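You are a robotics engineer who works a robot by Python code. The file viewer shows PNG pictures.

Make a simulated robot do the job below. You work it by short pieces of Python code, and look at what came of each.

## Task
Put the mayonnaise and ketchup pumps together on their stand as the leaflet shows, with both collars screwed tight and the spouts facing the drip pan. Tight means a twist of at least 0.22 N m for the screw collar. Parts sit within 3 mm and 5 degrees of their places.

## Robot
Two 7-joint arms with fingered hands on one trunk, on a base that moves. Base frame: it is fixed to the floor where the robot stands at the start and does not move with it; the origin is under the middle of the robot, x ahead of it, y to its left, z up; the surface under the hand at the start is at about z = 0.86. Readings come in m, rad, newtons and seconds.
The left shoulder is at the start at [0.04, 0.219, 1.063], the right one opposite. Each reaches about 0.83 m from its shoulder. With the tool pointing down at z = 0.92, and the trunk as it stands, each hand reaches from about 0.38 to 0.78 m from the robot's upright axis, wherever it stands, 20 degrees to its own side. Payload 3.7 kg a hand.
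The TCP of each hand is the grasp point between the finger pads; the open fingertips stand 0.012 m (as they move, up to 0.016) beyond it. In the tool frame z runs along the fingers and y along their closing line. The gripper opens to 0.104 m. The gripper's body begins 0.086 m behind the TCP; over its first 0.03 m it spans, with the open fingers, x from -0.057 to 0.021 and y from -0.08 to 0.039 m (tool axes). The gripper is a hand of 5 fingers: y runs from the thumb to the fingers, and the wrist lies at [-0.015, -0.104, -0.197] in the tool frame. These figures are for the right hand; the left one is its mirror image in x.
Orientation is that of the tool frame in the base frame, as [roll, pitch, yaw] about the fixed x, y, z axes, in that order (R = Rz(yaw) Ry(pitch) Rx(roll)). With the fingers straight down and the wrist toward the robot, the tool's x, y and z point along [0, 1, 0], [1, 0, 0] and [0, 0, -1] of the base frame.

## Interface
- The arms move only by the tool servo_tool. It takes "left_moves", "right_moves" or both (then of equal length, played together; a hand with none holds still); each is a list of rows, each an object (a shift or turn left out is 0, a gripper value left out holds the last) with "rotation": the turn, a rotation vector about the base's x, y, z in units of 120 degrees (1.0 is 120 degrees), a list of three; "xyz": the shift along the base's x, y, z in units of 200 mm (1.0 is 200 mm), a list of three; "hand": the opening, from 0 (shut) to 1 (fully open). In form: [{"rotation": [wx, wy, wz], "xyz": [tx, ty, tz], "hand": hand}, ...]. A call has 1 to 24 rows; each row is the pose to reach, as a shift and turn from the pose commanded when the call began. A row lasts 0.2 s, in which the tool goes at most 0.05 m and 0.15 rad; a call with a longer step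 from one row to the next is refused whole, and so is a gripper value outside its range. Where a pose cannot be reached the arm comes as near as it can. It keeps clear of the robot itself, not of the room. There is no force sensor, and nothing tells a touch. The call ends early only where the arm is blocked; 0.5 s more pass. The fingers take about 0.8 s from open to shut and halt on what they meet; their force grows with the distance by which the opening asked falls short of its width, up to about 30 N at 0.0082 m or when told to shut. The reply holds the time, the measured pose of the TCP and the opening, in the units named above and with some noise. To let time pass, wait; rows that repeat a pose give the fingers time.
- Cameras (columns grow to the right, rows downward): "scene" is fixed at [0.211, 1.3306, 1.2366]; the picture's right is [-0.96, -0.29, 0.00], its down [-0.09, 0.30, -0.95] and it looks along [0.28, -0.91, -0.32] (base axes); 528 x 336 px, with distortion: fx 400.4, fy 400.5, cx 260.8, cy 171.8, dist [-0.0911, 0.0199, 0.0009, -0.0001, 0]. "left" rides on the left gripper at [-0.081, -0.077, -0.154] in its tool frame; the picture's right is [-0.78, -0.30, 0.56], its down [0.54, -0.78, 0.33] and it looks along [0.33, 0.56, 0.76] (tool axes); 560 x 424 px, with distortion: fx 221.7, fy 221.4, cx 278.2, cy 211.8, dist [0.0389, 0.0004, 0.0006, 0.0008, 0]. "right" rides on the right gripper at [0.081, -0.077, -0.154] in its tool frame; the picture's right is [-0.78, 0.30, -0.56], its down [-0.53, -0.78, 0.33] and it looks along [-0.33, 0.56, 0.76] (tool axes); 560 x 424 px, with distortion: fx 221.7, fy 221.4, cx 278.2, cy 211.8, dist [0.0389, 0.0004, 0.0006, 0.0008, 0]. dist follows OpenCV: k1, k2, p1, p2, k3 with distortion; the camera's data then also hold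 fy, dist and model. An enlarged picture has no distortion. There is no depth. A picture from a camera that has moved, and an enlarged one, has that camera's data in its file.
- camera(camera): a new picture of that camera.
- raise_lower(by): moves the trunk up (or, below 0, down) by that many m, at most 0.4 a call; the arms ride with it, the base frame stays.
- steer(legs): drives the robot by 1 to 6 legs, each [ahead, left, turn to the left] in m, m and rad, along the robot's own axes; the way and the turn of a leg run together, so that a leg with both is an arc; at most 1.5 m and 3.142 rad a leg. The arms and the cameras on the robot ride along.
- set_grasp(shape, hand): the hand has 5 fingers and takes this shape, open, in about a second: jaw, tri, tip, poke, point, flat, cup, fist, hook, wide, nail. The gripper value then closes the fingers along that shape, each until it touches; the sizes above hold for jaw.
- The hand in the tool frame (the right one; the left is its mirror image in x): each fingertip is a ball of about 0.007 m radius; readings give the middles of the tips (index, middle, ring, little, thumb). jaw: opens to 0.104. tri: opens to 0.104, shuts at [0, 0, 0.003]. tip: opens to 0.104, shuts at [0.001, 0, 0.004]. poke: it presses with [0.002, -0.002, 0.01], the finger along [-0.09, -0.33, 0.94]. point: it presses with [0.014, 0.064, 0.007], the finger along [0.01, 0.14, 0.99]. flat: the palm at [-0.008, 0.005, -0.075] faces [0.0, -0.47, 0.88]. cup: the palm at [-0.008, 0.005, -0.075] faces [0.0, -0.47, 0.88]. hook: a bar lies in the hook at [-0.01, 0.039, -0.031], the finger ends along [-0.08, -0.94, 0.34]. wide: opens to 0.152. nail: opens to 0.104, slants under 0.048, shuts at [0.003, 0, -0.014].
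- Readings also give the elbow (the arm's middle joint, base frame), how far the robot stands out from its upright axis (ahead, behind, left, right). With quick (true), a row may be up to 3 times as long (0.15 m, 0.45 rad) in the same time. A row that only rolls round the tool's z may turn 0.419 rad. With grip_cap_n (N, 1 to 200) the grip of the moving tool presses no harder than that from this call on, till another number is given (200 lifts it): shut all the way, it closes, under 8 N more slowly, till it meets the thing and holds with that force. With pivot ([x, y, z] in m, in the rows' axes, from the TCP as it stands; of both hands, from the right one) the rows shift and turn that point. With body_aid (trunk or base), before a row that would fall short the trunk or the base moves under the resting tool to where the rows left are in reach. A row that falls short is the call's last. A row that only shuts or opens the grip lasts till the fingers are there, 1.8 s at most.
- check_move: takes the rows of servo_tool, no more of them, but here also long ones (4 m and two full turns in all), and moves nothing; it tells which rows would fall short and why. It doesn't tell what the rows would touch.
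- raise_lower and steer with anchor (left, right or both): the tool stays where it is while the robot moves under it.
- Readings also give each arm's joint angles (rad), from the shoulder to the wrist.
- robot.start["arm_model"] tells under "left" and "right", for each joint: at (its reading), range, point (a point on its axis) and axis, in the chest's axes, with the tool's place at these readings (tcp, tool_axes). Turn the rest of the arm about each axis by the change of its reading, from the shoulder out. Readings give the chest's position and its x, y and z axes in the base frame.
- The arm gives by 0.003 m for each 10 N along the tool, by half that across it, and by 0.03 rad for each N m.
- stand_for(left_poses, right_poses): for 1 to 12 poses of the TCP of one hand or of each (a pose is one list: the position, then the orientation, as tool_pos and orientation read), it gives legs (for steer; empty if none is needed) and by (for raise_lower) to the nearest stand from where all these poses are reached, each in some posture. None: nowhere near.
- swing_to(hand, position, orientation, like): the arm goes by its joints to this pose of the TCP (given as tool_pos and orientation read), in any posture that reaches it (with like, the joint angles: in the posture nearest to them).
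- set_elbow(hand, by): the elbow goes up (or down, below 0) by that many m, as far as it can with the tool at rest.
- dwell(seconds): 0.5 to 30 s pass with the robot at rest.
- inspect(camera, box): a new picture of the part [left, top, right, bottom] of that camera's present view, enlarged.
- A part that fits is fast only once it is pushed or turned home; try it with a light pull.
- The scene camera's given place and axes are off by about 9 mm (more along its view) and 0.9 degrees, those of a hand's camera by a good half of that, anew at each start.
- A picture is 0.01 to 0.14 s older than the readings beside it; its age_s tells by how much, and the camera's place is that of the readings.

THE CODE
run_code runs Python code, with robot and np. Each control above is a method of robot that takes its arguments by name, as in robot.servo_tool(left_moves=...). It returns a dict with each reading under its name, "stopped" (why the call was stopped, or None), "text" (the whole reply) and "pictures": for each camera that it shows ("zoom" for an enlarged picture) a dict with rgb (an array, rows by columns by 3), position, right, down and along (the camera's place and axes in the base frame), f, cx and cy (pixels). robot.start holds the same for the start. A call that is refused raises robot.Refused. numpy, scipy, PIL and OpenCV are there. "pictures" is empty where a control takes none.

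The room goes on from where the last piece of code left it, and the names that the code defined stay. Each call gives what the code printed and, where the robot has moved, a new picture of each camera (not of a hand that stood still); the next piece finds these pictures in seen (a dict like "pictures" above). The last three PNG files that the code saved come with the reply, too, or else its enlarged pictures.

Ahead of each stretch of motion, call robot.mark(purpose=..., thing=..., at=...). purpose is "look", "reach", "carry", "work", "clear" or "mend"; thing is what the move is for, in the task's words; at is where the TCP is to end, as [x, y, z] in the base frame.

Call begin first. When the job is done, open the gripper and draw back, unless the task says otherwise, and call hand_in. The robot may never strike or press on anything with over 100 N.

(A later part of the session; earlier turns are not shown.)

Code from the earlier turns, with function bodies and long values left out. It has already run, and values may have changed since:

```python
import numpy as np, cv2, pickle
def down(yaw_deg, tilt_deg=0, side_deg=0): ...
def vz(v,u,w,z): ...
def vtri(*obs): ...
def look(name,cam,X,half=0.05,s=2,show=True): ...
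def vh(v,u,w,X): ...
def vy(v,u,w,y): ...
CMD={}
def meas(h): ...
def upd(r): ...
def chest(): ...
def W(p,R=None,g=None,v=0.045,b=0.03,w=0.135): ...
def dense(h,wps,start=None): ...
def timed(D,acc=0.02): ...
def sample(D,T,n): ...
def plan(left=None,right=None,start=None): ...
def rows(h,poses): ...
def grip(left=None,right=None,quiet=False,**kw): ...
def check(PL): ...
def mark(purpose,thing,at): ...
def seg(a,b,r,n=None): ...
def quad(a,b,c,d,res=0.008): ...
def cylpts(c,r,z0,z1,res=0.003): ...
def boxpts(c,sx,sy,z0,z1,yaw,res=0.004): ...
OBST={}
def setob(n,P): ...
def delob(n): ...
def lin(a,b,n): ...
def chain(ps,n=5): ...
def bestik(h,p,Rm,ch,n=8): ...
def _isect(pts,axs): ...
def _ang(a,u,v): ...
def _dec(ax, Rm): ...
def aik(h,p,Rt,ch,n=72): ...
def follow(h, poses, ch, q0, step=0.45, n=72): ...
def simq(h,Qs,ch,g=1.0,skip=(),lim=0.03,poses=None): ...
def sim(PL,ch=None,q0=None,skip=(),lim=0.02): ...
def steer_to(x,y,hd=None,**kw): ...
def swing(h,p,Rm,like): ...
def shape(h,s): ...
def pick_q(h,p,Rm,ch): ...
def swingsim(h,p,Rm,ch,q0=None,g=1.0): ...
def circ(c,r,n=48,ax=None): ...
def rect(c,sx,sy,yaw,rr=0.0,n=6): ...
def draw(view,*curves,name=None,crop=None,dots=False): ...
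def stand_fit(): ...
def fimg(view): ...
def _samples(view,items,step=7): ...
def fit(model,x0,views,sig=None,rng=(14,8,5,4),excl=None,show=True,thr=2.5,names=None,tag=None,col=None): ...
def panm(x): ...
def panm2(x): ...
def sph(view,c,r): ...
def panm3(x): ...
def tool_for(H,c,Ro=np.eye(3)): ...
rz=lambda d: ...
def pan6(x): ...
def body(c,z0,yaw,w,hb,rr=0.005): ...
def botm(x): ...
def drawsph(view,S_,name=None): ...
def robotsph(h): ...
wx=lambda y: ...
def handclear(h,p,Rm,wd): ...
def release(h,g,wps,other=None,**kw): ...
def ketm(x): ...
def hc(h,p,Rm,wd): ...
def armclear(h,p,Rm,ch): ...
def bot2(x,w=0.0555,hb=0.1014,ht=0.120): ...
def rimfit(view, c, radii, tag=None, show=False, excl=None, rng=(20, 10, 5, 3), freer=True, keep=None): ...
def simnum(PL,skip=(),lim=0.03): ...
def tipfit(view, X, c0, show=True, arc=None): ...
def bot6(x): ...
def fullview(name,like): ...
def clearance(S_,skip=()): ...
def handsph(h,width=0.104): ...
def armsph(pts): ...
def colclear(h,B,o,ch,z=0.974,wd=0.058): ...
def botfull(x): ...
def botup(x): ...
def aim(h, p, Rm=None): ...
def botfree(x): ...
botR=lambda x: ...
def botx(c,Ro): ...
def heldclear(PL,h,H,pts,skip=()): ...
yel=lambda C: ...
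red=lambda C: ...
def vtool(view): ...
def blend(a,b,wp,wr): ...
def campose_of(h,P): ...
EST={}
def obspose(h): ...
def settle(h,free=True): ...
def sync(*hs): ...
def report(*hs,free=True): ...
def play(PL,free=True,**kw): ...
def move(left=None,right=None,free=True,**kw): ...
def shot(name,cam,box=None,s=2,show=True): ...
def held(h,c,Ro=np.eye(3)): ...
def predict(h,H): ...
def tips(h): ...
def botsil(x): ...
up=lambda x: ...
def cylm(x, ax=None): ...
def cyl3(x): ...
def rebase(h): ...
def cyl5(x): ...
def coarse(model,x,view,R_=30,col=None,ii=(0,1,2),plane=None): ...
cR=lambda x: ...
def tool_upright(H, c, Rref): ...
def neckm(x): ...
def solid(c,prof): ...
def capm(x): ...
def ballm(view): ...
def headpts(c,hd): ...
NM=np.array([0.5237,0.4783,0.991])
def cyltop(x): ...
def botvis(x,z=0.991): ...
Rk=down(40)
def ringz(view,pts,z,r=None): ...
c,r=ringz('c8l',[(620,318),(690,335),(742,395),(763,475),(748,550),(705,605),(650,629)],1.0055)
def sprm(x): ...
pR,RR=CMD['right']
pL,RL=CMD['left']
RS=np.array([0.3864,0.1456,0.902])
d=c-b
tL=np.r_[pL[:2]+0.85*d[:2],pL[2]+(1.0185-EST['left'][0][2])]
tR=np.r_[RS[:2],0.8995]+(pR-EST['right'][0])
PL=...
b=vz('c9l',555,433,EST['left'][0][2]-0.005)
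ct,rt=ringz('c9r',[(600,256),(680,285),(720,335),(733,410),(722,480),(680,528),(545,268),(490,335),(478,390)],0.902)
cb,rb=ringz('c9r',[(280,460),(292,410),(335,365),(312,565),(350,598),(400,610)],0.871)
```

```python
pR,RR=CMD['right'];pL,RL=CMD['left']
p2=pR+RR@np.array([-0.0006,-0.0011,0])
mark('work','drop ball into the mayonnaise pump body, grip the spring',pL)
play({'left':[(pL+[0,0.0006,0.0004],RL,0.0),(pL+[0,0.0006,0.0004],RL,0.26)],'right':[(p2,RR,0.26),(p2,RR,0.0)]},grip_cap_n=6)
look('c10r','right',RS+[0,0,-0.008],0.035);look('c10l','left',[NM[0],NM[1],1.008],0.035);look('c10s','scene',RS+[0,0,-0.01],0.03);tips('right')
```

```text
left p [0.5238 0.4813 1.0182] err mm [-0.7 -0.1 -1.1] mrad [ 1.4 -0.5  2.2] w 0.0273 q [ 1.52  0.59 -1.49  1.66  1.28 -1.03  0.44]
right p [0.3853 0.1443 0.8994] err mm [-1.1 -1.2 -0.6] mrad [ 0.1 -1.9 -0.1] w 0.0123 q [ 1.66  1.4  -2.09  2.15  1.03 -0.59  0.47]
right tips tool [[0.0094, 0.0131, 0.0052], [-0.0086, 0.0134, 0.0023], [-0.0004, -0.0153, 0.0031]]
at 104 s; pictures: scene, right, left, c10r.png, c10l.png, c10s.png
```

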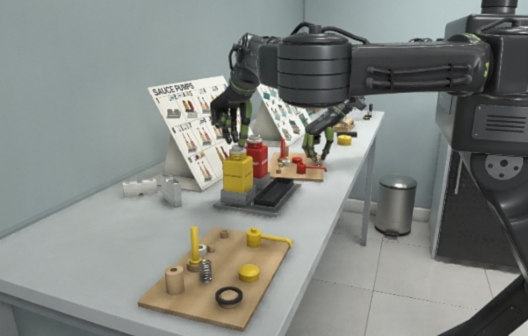

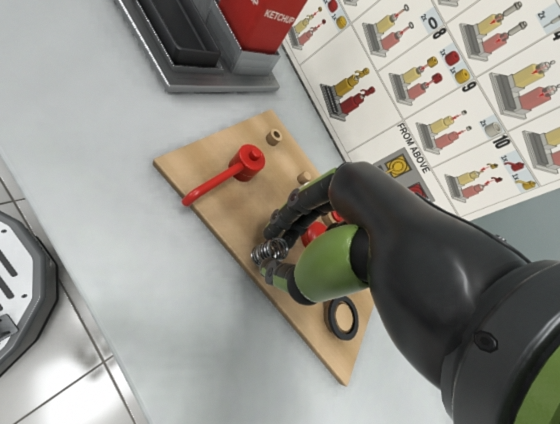

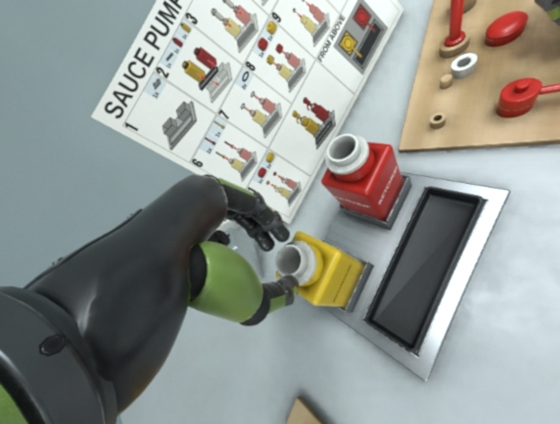

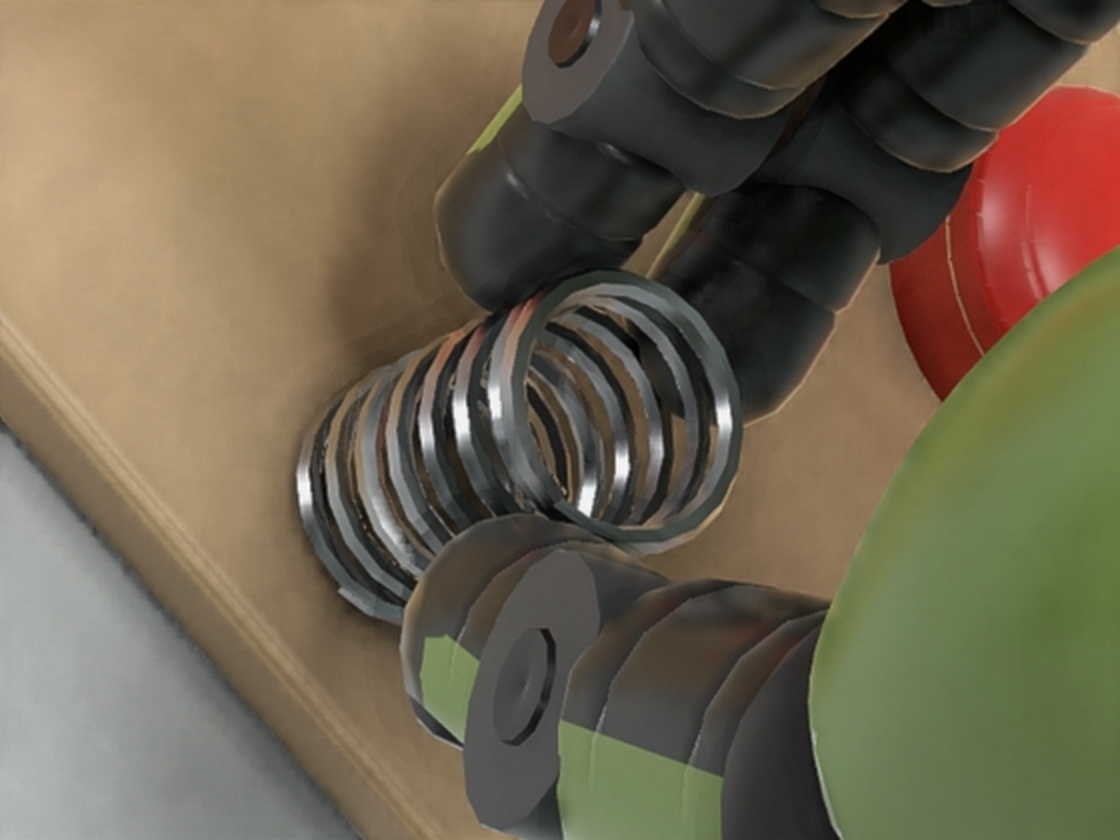

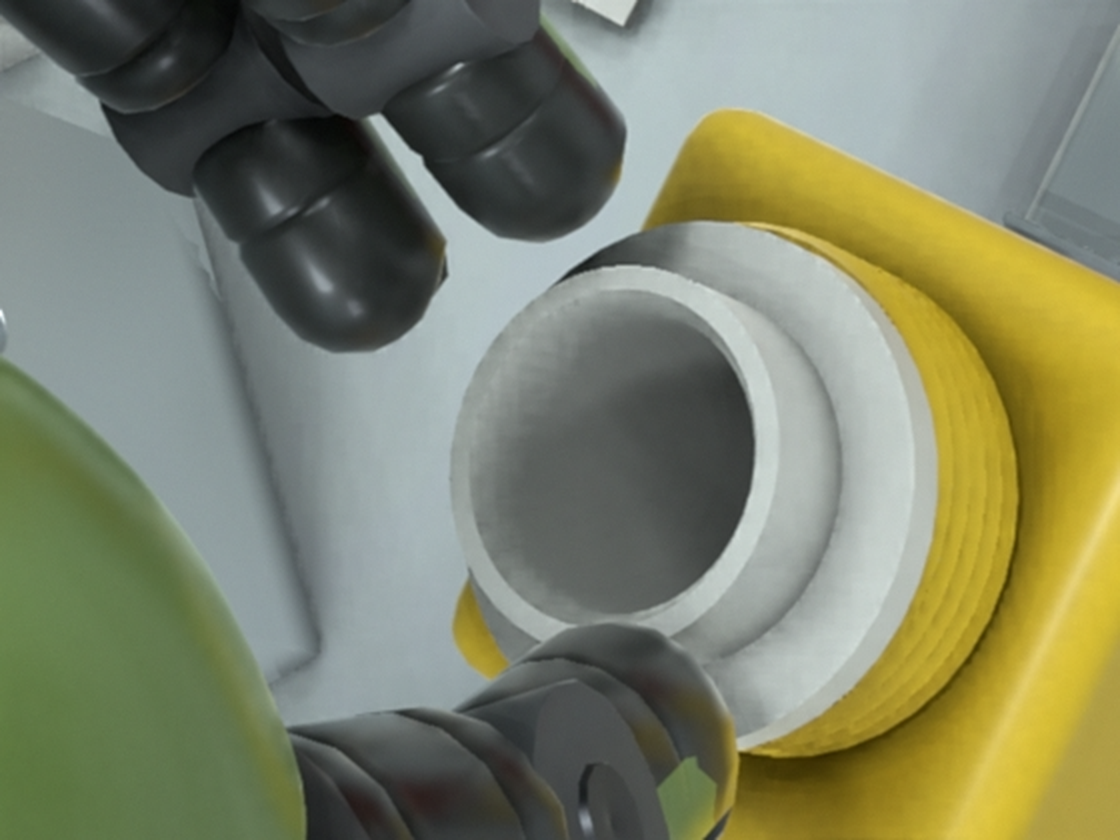

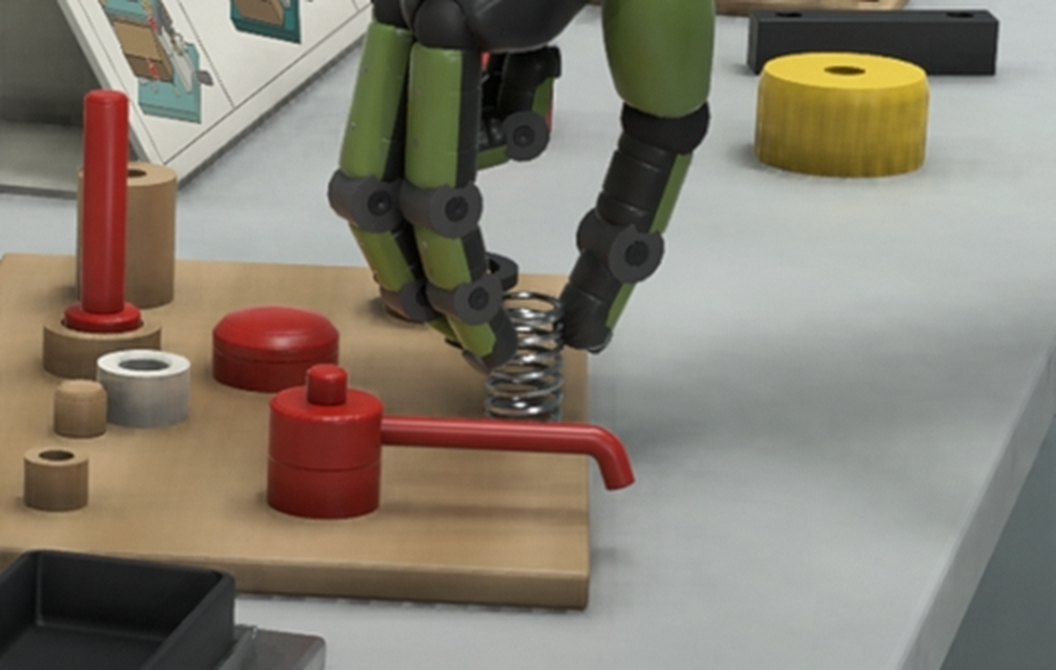

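```python
delob('rspr')
YS=np.array([0.4535,0.819,0.902])
def hclear(h,p,Rm,g,skip=(),top=3):
    S=handsph(h,g*0.104);S[:,:3]=S[:,:3]@Rm.T+p
    c=clearance(S,skip);return [(k,round(v,4)) for k,v in sorted(c.items(),key=lambda kv:kv[1])[:top]]
def bestm(h,p,Rm):
    Q,mg,E=aik(h,p,Rm,chest())
    if not len(Q): return None
    s=1 if h=='left' else 1
    ok=(Q[:,4]>0)&(Q[:,5]<0)&(Q[:,2]<0)
    return round(mg[ok].max(),2) if ok.any() else -1
for hd in range(-140,70,15):
    p=np.r_[YS[:2],0.8995];print(hd,bestm('left',p,down(hd)),hclear('left',p,down(hd),0.34,skip=('yspr',)))
look('c11s','scene',YS+[0,0,-0.005],0.05)
```

```text
-140 0.3 [('yrod', -0.0049), ('yhold', 0.0035), ('ycap', 0.0191)]
-125 0.39 [('yrod', -0.0068), ('yhold', 0.0026), ('ycap', 0.0204)]
-110 0.48 [('yrod', -0.0087), ('yhold', 0.0052), ('ycap', 0.0244)]
-95 0.58 [('yrod', -0.0084), ('yhold', 0.0107), ('ycap', 0.0301)]
-80 0.73 [('yrod', -0.0061), ('yhold', 0.0177), ('ygas', 0.0296)]
-65 0.85 [('yrod', -0.0066), ('ygas', 0.0249), ('yhold', 0.0252)]
-50 1.02 [('yrod', -0.0091), ('ygas', 0.0218), ('yhold', 0.0279)]
-35 0.89 [('yrod', -0.0092), ('ygas', 0.021), ('yhold', 0.024)]
-20 0.77 [('yrod', -0.009), ('yhold', 0.0207), ('ygas', 0.0225)]
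-5 0.68 [('yrod', 0.0019), ('yhold', 0.0141), ('ycap', 0.0257)]
10 0.61 [('yhold', 0.0061), ('yrod', 0.0083), ('ycap', 0.0224)]
25 0.58 [('yhold', -0.0006), ('yrod', 0.0137), ('ycap', 0.0213)]
40 0.59 [('yhold', -0.0026), ('yrod', 0.0196), ('ycap', 0.0226)]
55 0.6 [('yhold', -0.0014), ('yrod', 0.0254), ('ycap', 0.0262)]
at 104 s; pictures: c11s.png
```

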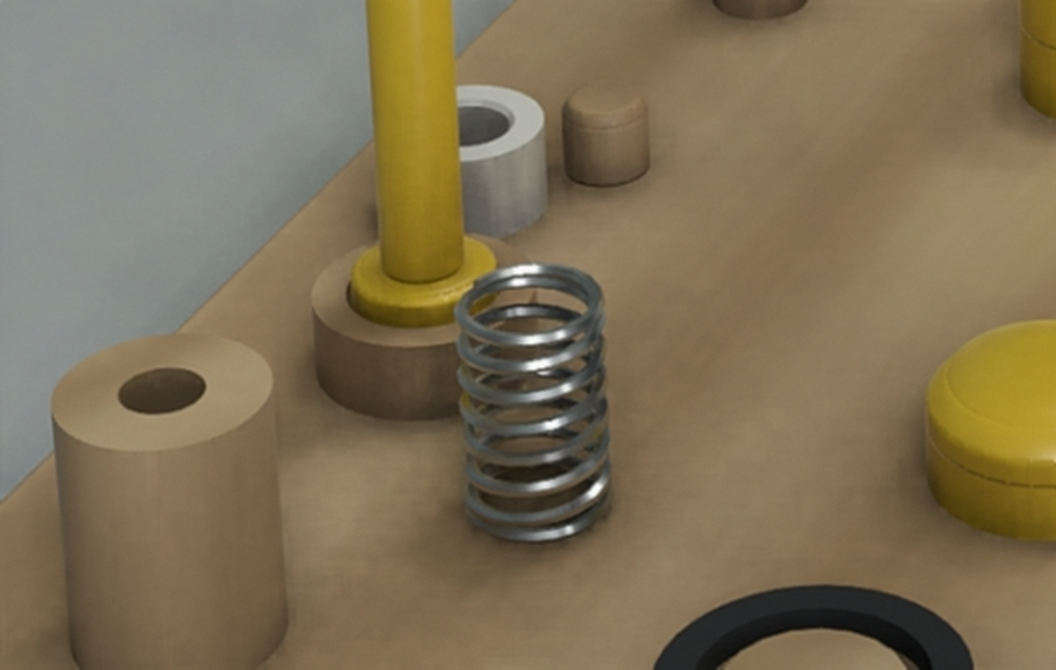

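```python
print('yhold',OBST['yhold'].min(0),OBST['yhold'].max(0),vz('c11s',163,391,0.905),vz('c11s',163,391,0.91))
print('yrod',OBST['yrod'].min(0),OBST['yrod'].max(0))
ct,rt=ringz('c10r',[(612,268),(690,298),(730,350),(744,425),(735,495),(695,540),(555,282),(502,345),(490,400)],0.902)
cb,rb=ringz('c10r',[(297,480),(308,428),(350,385),(338,597),(370,616),(310,540)],0.871)
HS=held('right',cb);print(held('right',ct)[0],HS[0])
pR,RR=CMD['right'];pL,RL=CMD['left']
NKr=np.array([0.5184,0.3671,1.0055])
tR=np.r_[NKr[:2],1.0055+0.012]-Rk@HS[0]
wr=[W(pR+[0,0,0.05],v=0.025,b=0.03),W([0.44,0.25,1.06],down(35),b=0.06),W(tR+[0,0,0.008],Rk,b=0.008),W(tR,v=0.02)]
wl=[W(pL+[0,0,0.025],v=0.03,b=0.015),W([0.47,0.72,1.03],down(-5),g=0.34,b=0.06),W([YS[0],YS[1],0.985],down(10),b=0.025),W([YS[0],YS[1],0.935],v=0.03)]
PL=plan(left=wl,right=wr);sim(PL);heldclear(PL,'right',HS,[[0,0,0.008,0.011],[0,0,0.02,0.011]])
```

```text
yhold [0.4732 0.8471 0.87  ] [0.4992 0.8731 0.91  ] [0.487  0.8585 0.905 ] [0.4826 0.8657 0.91  ]
yrod [0.4696 0.7745 0.87  ] [0.4995 0.8045 0.944 ]
ring [0.3863 0.1452] r 0.0105 res mm [-0.3   0.22  0.38 -0.13  0.07 -0.32 -0.35  0.01  0.41]
ring [0.3867 0.1443] r 0.0102 res mm [ 0.03  0.2  -0.1   0.26 -0.07 -0.32]
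[ 0.0003  0.0014 -0.0026] [-0.0007  0.0012  0.0284]
left 12 rows margin 0.51 q [ 0.64  1.31 -0.76  1.94  0.88 -1.07  0.83] {('hand', 'yrod'): (0.012, 11), ('hand', 'yhold'): (0.016, 11), ('hand', 'mcyl'): (0.013, 0)}
right 12 rows margin 0.31 q [ 1.69  0.62 -1.62  1.7   1.39 -0.99  0.47] {}
  arm-arm 0.297 at 0
right held {'kneck': (0.024, 11), 'kcyl': (0.009, 11)}
at 104 s; pictures: none, as the robot has not moved
```

```python
mark('carry','spring to the ketchup pump body',[NKr[0],NKr[1],1.018])
play(PL)
look('c12r','right',NKr+[0,0,0.015],0.04);look('c12l','left',YS+[0,0,-0.008],0.05);look('c12s','scene',YS+[0,0,0.015],0.06)
```

```text
left p [0.4538 0.8194 0.9351] err mm [0.7 0.9 0.3] mrad [ 2.3  2.2 -4.4] w 0.0343 q [ 1.36  1.38 -1.6   1.94  0.92 -0.94  0.96]
right p [0.5164 0.3671 1.046 ] err mm [-1.4  0.7  0.1] mrad [ 3.  -1.8 -1.9] w 0.0126 q [ 1.88  0.61 -1.88  1.72  1.5  -0.81  0.5 ]
at 108 s; pictures: scene, right, left, c12r.png, c12l.png, c12s.png
```

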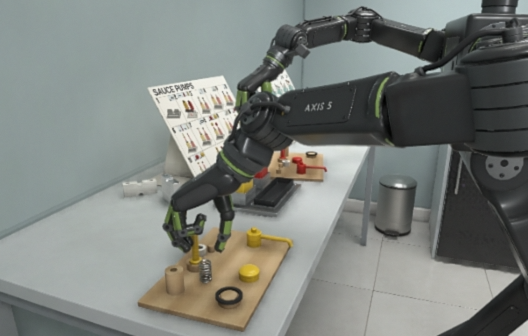

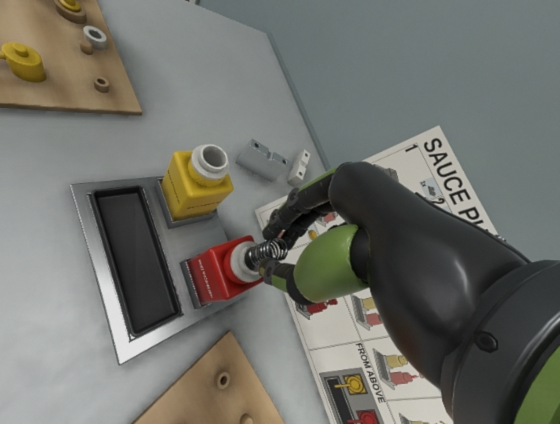

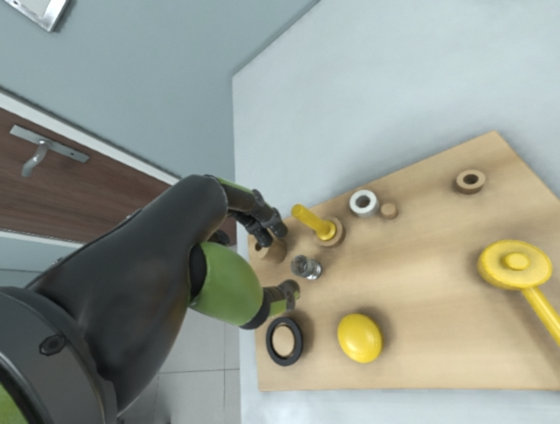

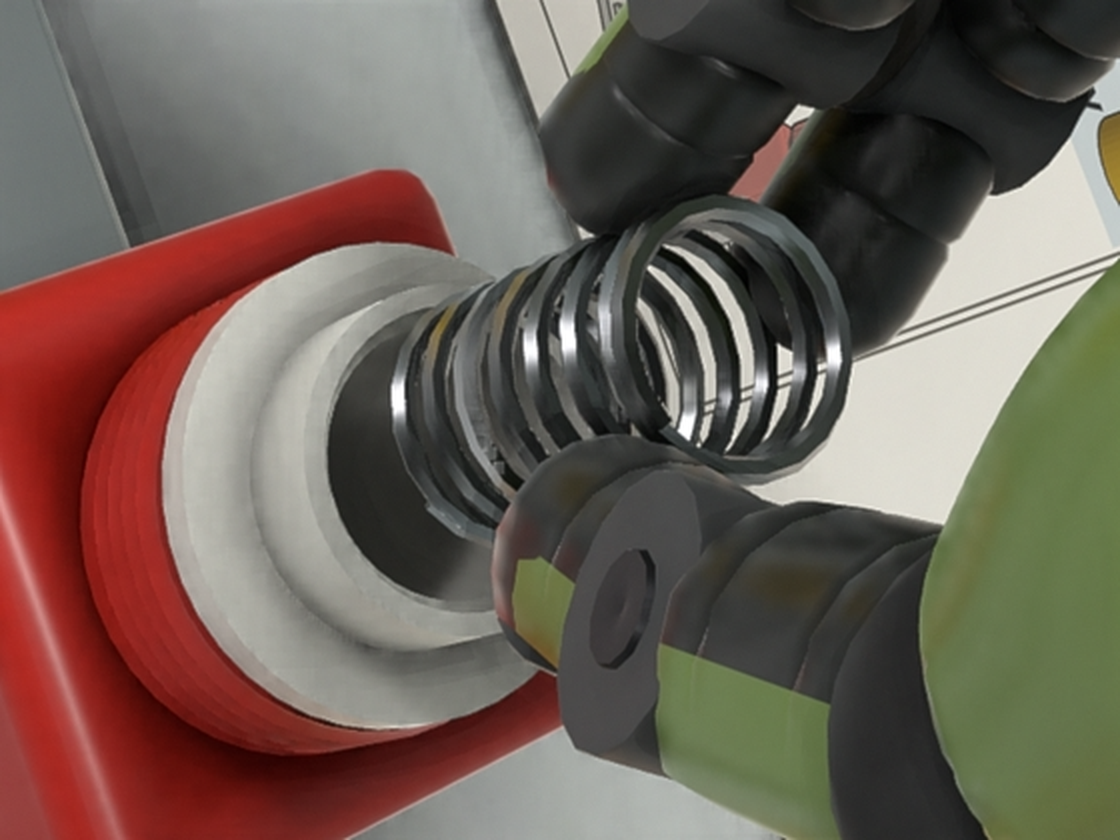

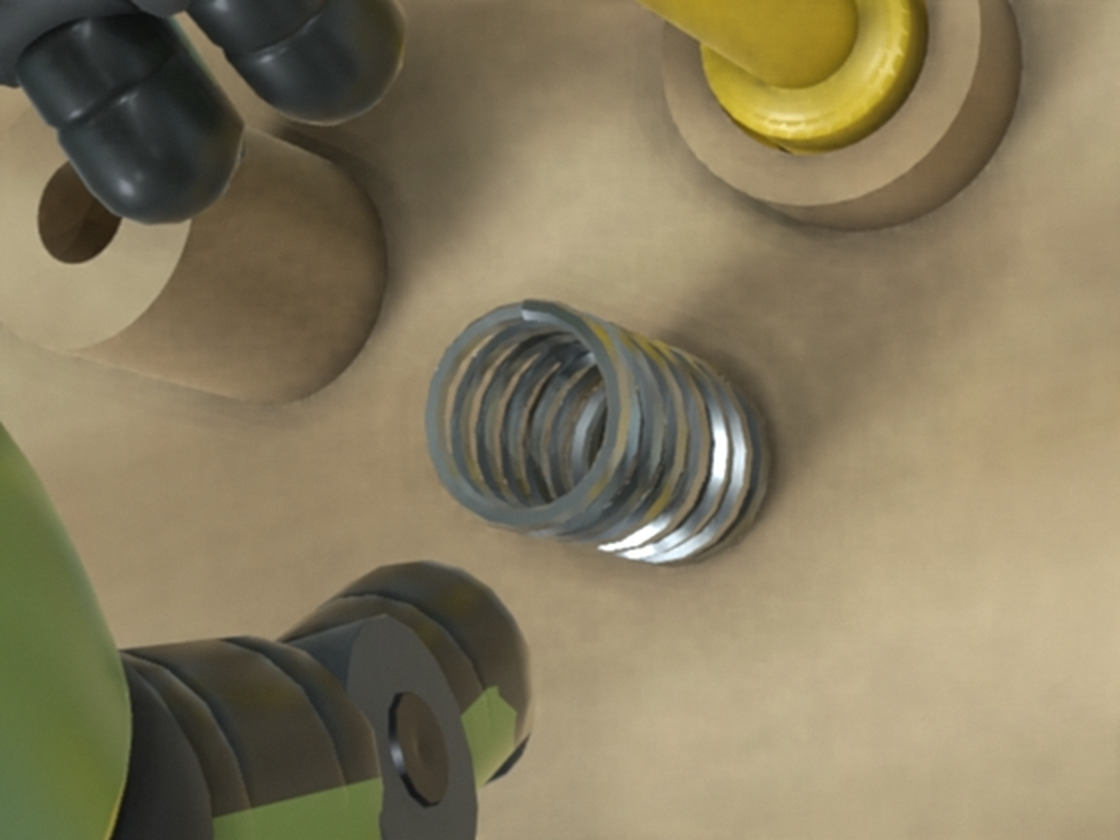

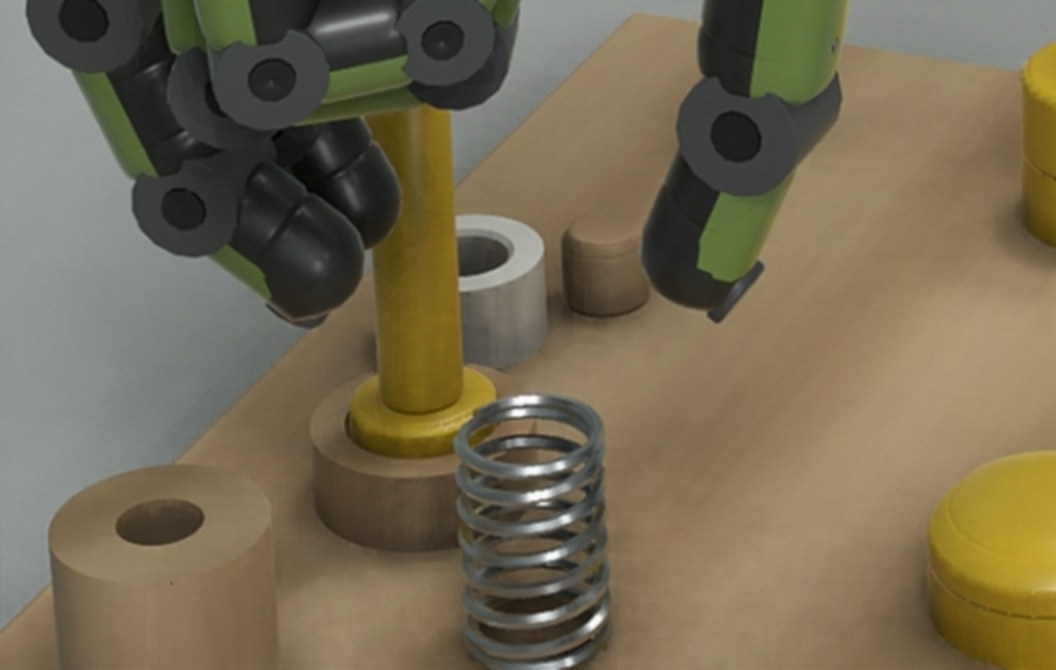

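```python
c,r=ringz('c12r',[(328,460),(340,390),(375,338),(415,313),(340,520),(385,570),(440,598),(488,598)],1.0055)
c2,r2=ringz('c12r',[(380,243),(280,273),(205,360),(182,470),(205,580),(280,675),(400,717),(490,696)],0.995)
zb=EST['right'][0][2]-0.0284
cb,rb=ringz('c12r',[(391,400),(402,348),(443,305),(427,510),(462,535),(403,460)],zb)
ct,rt=ringz('c12r',[(720,195),(795,225),(838,275),(852,350),(843,420),(803,467),(662,208),(610,270),(598,325)],zb+0.031)
print('held',held('right',cb)[0],held('right',ct)[0])
yt,_=ringz('c12l',[(525,301),(465,332),(432,380),(427,430),(445,485),(490,520),(540,530),(600,330),(632,380)],0.902)
yb_,_=ringz('c12l',[(771,455),(762,405),(735,378),(755,505),(720,545),(675,563)],0.871)
print(vtri(('c12l',532,415),('c12s',530,433)))
```

```text
ring [0.5183 0.3667] r 0.0117 res mm [-0.02 -0.2  -0.09  0.16  0.33 -0.12 -0.05 -0.01]
ring [0.5186 0.3667] r 0.0197 res mm [ 0.    0.    0.01 -0.05  0.05  0.02 -0.05  0.02]
ring [0.5166 0.3683] r 0.0101 res mm [ 0.01  0.17 -0.08  0.18 -0.03 -0.24]
ring [0.5166 0.3681] r 0.0103 res mm [-0.28  0.06  0.46 -0.1   0.04 -0.28 -0.26  0.02  0.35]
held [0.0008 0.0008 0.0284] [ 0.0007  0.0007 -0.0026]
ring [0.4524 0.817 ] r 0.0100 res mm [-0.19 -0.19  0.29  0.19  0.06 -0.35 -0.01 -0.19  0.4 ]
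ring [0.4531 0.8176] r 0.0100 res mm [ 0.18  0.35 -0.31 -0.23 -0.19  0.19]
(array([0.4534, 0.8177, 0.9004]), [0.0008379150933555351, 0.0008379150933554754])
at 108 s; pictures: none, as the robot has not moved
```

```python
pR,RR=CMD['right'];pL,RL=CMD['left']
YS=np.array([0.453,0.8175,0.9015])
d=(c+c2)/2-cb
tR=np.r_[pR[:2]+0.9*d[:2],pR[2]+(1.0055+0.001-zb)]
tL=np.r_[YS[:2],0.8995]+(pL-EST['left'][0])-RL@np.array([0.0003,0.0015,0])
PL=plan(right=[W(tR+[0,0,0.004],v=0.008,b=0.003),W(tR,v=0.005)],left=[W(tL+[0,0,0.02],v=0.02,b=0.008),W(tL,v=0.012,g=0.31)]);sim(PL)
mark('carry','spring into the ketchup pump body',[tR[0],tR[1],1.0185])
play(PL)
look('c13r','right',NKr+[0,0,0.01],0.04);look('c13l','left',YS+[0,0,-0.008],0.04)
```

```text
left 4 rows margin 0.57 q [ 1.23  1.35 -1.57  1.92  0.81 -0.87  1.04] {('hand', 'yrod'): (0.007, 3), ('hand', 'yspr'): (0.003, 3), ('hand', 'yhold'): (0.009, 3)}
right 4 rows margin 0.81 q [ 1.75  0.62 -1.74  1.7   1.42 -0.89  0.49] {('hand', 'kcyl'): (0.018, 3)}
  arm-arm 0.317 at 0
left p [0.4515 0.8168 0.8992] err mm [ 0.4  0.4 -0.5] mrad [ 0.   2.4 -4.5] w 0.0323 q [ 1.28  1.35 -1.62  1.92  0.82 -0.87  1.04]
right p [0.5188 0.3654 1.0349] err mm [ 0.6 -0.1  0.1] mrad [ 2.2 -2.  -2.7] w 0.0109 q [ 1.85  0.61 -1.89  1.71  1.48 -0.79  0.5 ]
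at 109 s; pictures: scene, right, left, c13r.png, c13l.png
```

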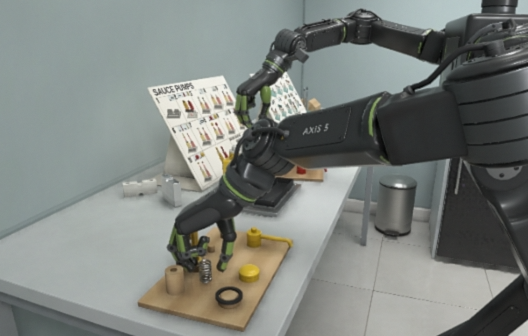

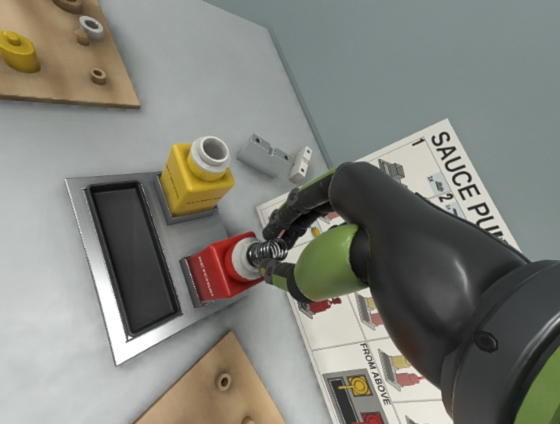

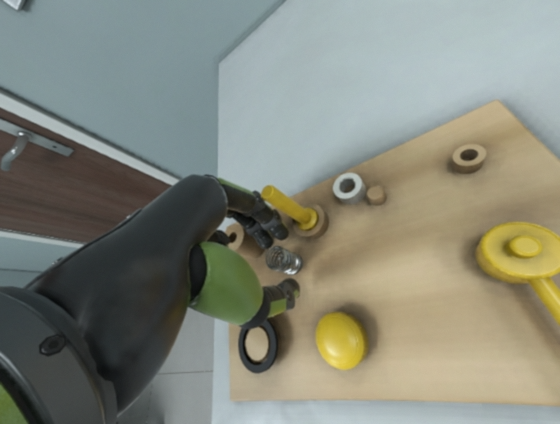

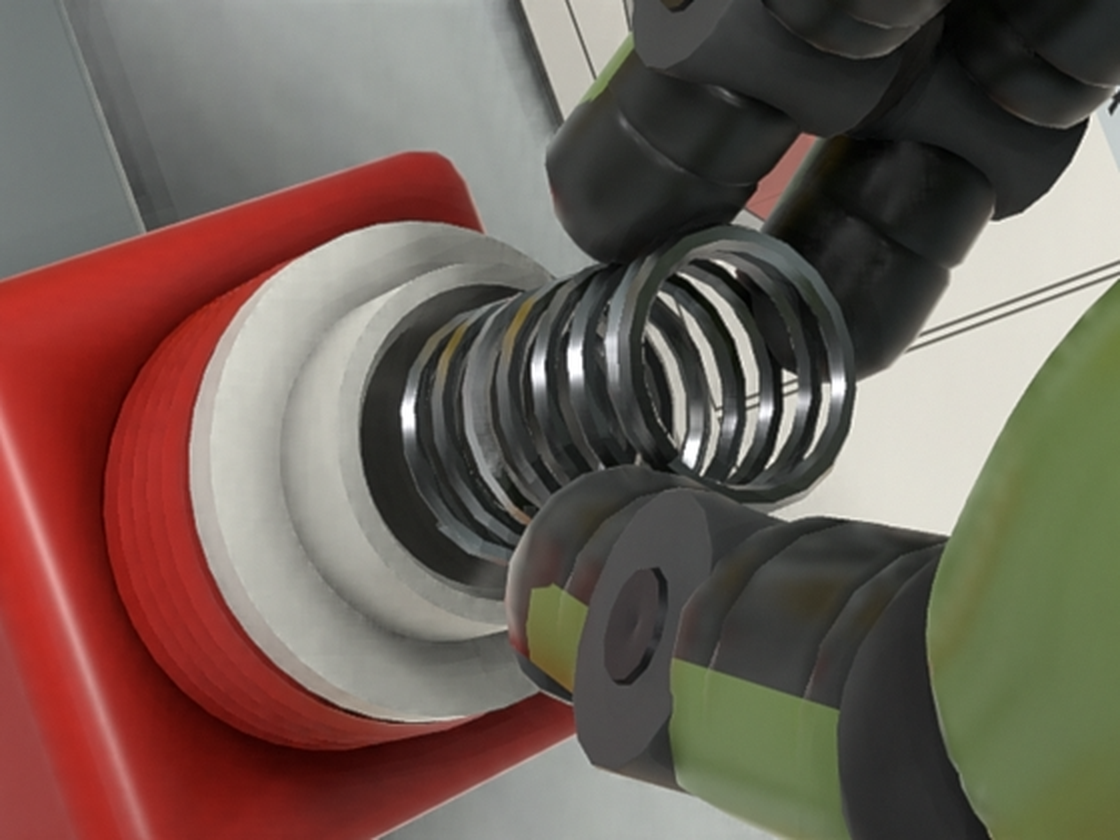

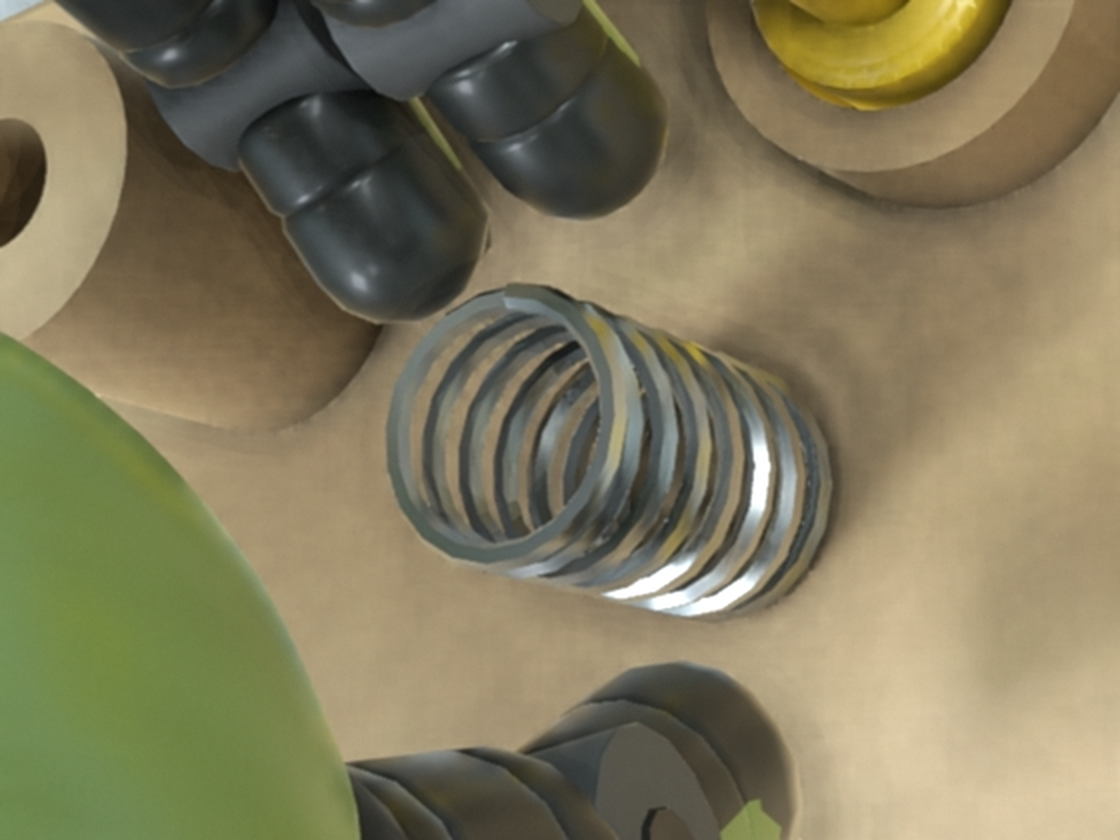

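```python
c,r=ringz('c13r',[(359,435),(372,365),(408,312),(480,284),(372,500),(415,555),(470,587),(505,593)],1.0055)
c2,r2=ringz('c13r',[(410,222),(310,252),(235,335),(209,445),(232,560),(305,660),(430,714),(520,697)],0.995)
zb=EST['right'][0][2]-0.0284
cb,rb=ringz('c13r',[(401,420),(412,368),(453,325),(436,527),(472,555),(413,480)],zb);print(zb)
yt,_=ringz('c13l',[(505,284),(435,322),(397,380),(387,440),(403,505),(450,555),(505,564),(590,320),(630,385)],0.9015)
yb_,_=ringz('c13l',[(832,490),(820,428),(790,395),(812,560),(770,603),(715,617)],0.871)
print(held('left',yt)[0],held('left',yb_)[0]);tips('left')
```

```text
ring [0.5184 0.3674] r 0.0120 res mm [-0.01 -0.12  0.01  0.04  0.19 -0.08 -0.05  0.02]
ring [0.5186 0.3672] r 0.0199 res mm [-0.07 -0.01  0.12  0.05 -0.07 -0.11  0.05  0.04]
ring [0.5194 0.3667] r 0.0102 res mm [ 0.02  0.17 -0.09  0.11  0.01 -0.22]
1.0065023110389766
ring [0.4524 0.8181] r 0.0100 res mm [-0.16 -0.04  0.23  0.16 -0.07 -0.12 -0.16 -0.42  0.56]
ring [0.4518 0.8176] r 0.0094 res mm [-0.02  0.13 -0.09 -0.04 -0.01  0.03]
[ 0.0011  0.0011 -0.0023] [0.0008 0.0005 0.0282]
left tips tool [[-0.0094, 0.0231, 0.0043], [0.0086, 0.0232, 0.004], [-0.0001, -0.0251, 0.0033]]
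at 109 s; pictures: none, as the robot has not moved
```

```python
pR,RR=CMD['right'];pL,RL=CMD['left']
d=((c+c2)/2-cb);d[2]=0
p1=pR+0.8*d;zz=pR[2]-EST['right'][0][2]
pl=pL+RL@np.array([0.001,0,0])
rr=[(p1+[0,0,-0.001],RR,0),(p1+[0,0,-0.004],RR,0),(p1+[0,0,-0.009],RR,0),(p1+[0,0,-0.014],RR,0),(np.r_[p1[:2],1.0188+zz],RR,0)]
ll=[(pl,RL,0.27),(pl,RL,0.2),(pl,RL,0.1),(pl,RL,0.0),(pl,RL,0.0)]
play({'left':ll,'right':rr},grip_cap_n=6)
look('c14r','right',NKr+[0,0,0.005],0.04);look('c14l','left',YS+[0,0,-0.008],0.04);tips('left')
```

```text
left p [0.4511 0.8174 0.899 ] err mm [-0.3 -0.6 -0.9] mrad [ 0.9  1.4 -3.8] w 0.0135 q [ 1.28  1.35 -1.63  1.92  0.82 -0.86  1.04]
right p [0.518  0.3662 1.019 ] err mm [0.3 0.7 0.4] mrad [ 1.4 -1.6 -2.1] w 0.0111 q [ 1.83  0.61 -1.9   1.71  1.44 -0.77  0.52]
left tips tool [[-0.0091, 0.0117, 0.0048], [0.009, 0.0127, 0.004], [0.0005, -0.0159, 0.0036]]
at 111 s; pictures: scene, right, left, c14r.png, c14l.png
```

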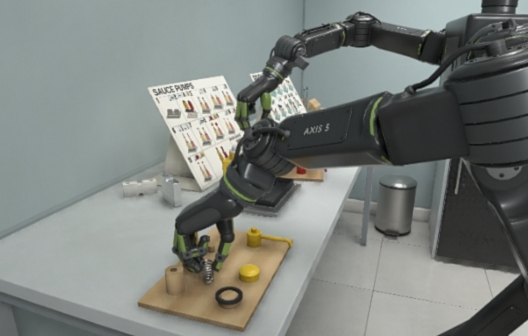

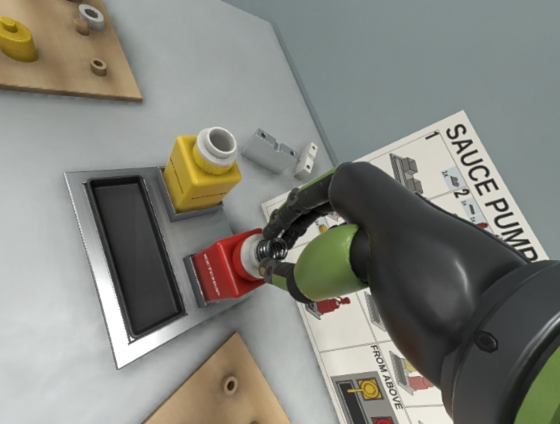

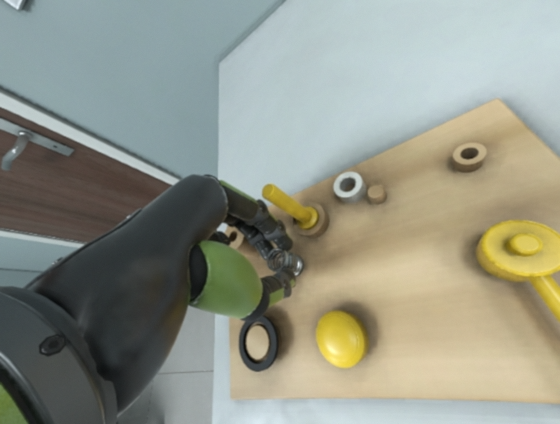

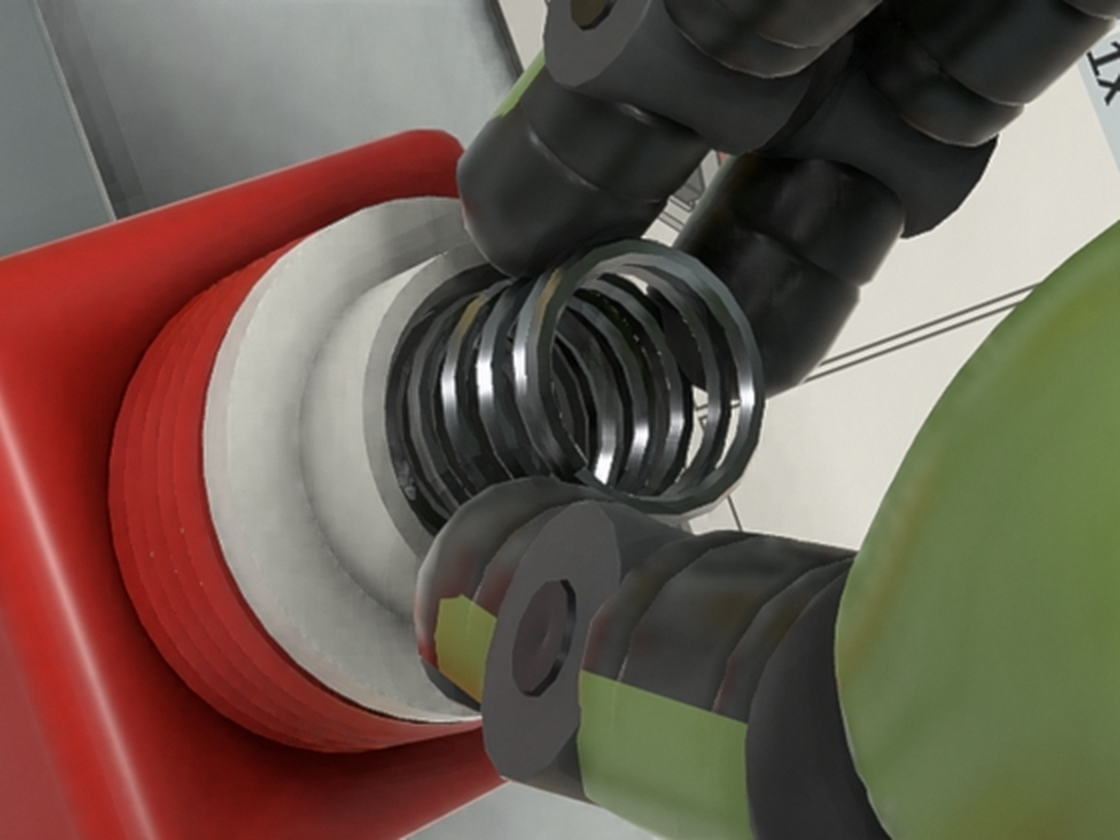

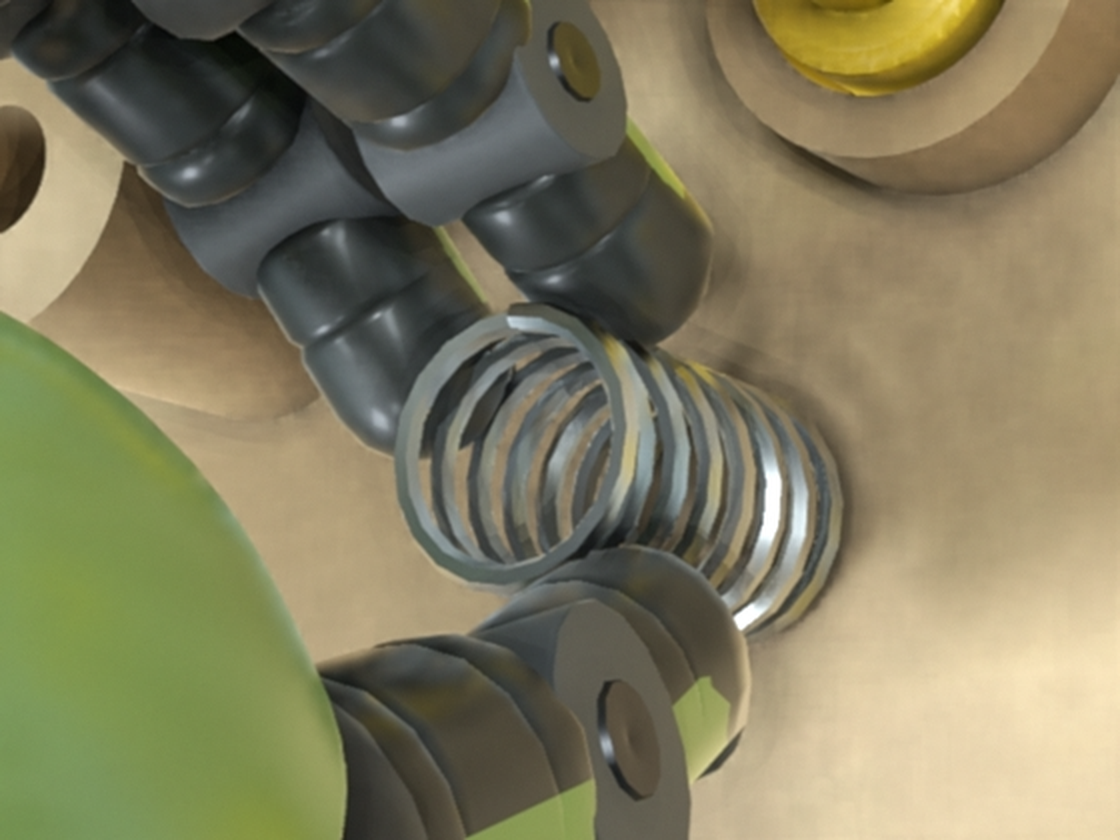

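```python
yt,_=ringz('c14l',[(510,305),(440,343),(403,402),(394,462),(412,530),(460,580),(510,588),(598,343),(638,405)],0.9015)
yb_,_=ringz('c14l',[(843,505),(830,445),(800,410),(823,575),(780,625)],0.871,r=0.010)
HSL=held('left',yb_);print(held('left',yt)[0],HSL[0])
pR,RR=CMD['right'];pL,RL=CMD['left']
mark('clear','spring in the ketchup pump body',pR+[0,0,0.01])
rr=[(pR,RR,0.2),(pR,RR,0.33),(pR+[0,0,0.002],RR,0.33),(pR+[0,0,0.008],RR,0.33)]
ll=[(pL+[0,0,z],RL,0) for z in (0.004,0.014,0.03,0.045)]
play({'left':ll,'right':rr})
look('c15r','right',NKr+[0,0,0.0],0.04);look('c15l','left',EST['left'][0]+[0,0,-0.01],0.04)
```

```text
ring [0.45   0.8178] r 0.0100 res mm [-0.15  0.05  0.23  0.11 -0.13 -0.07 -0.12 -0.47  0.57]
ring [0.4498 0.8178] r 0.0100 res mm [ 0.12  0.11 -0.17 -0.12 -0.02]
[ 0.0005 -0.001  -0.0025] [ 0.0005 -0.0012  0.028 ]
left p [0.4511 0.8175 0.9442] err mm [-0.3 -0.4 -0.1] mrad [-0.6  0.8 -3.4] w 0.0128 q [ 1.35  1.39 -1.56  1.96  0.93 -0.96  0.96]
right p [0.518  0.3665 1.0269] err mm [0.3 1.2 0.1] mrad [ 2.3 -1.1 -1.7] w 0.0313 q [ 1.84  0.61 -1.89  1.71  1.46 -0.78  0.52]
at 112 s; pictures: scene, right, left, c15r.png, c15l.png
```

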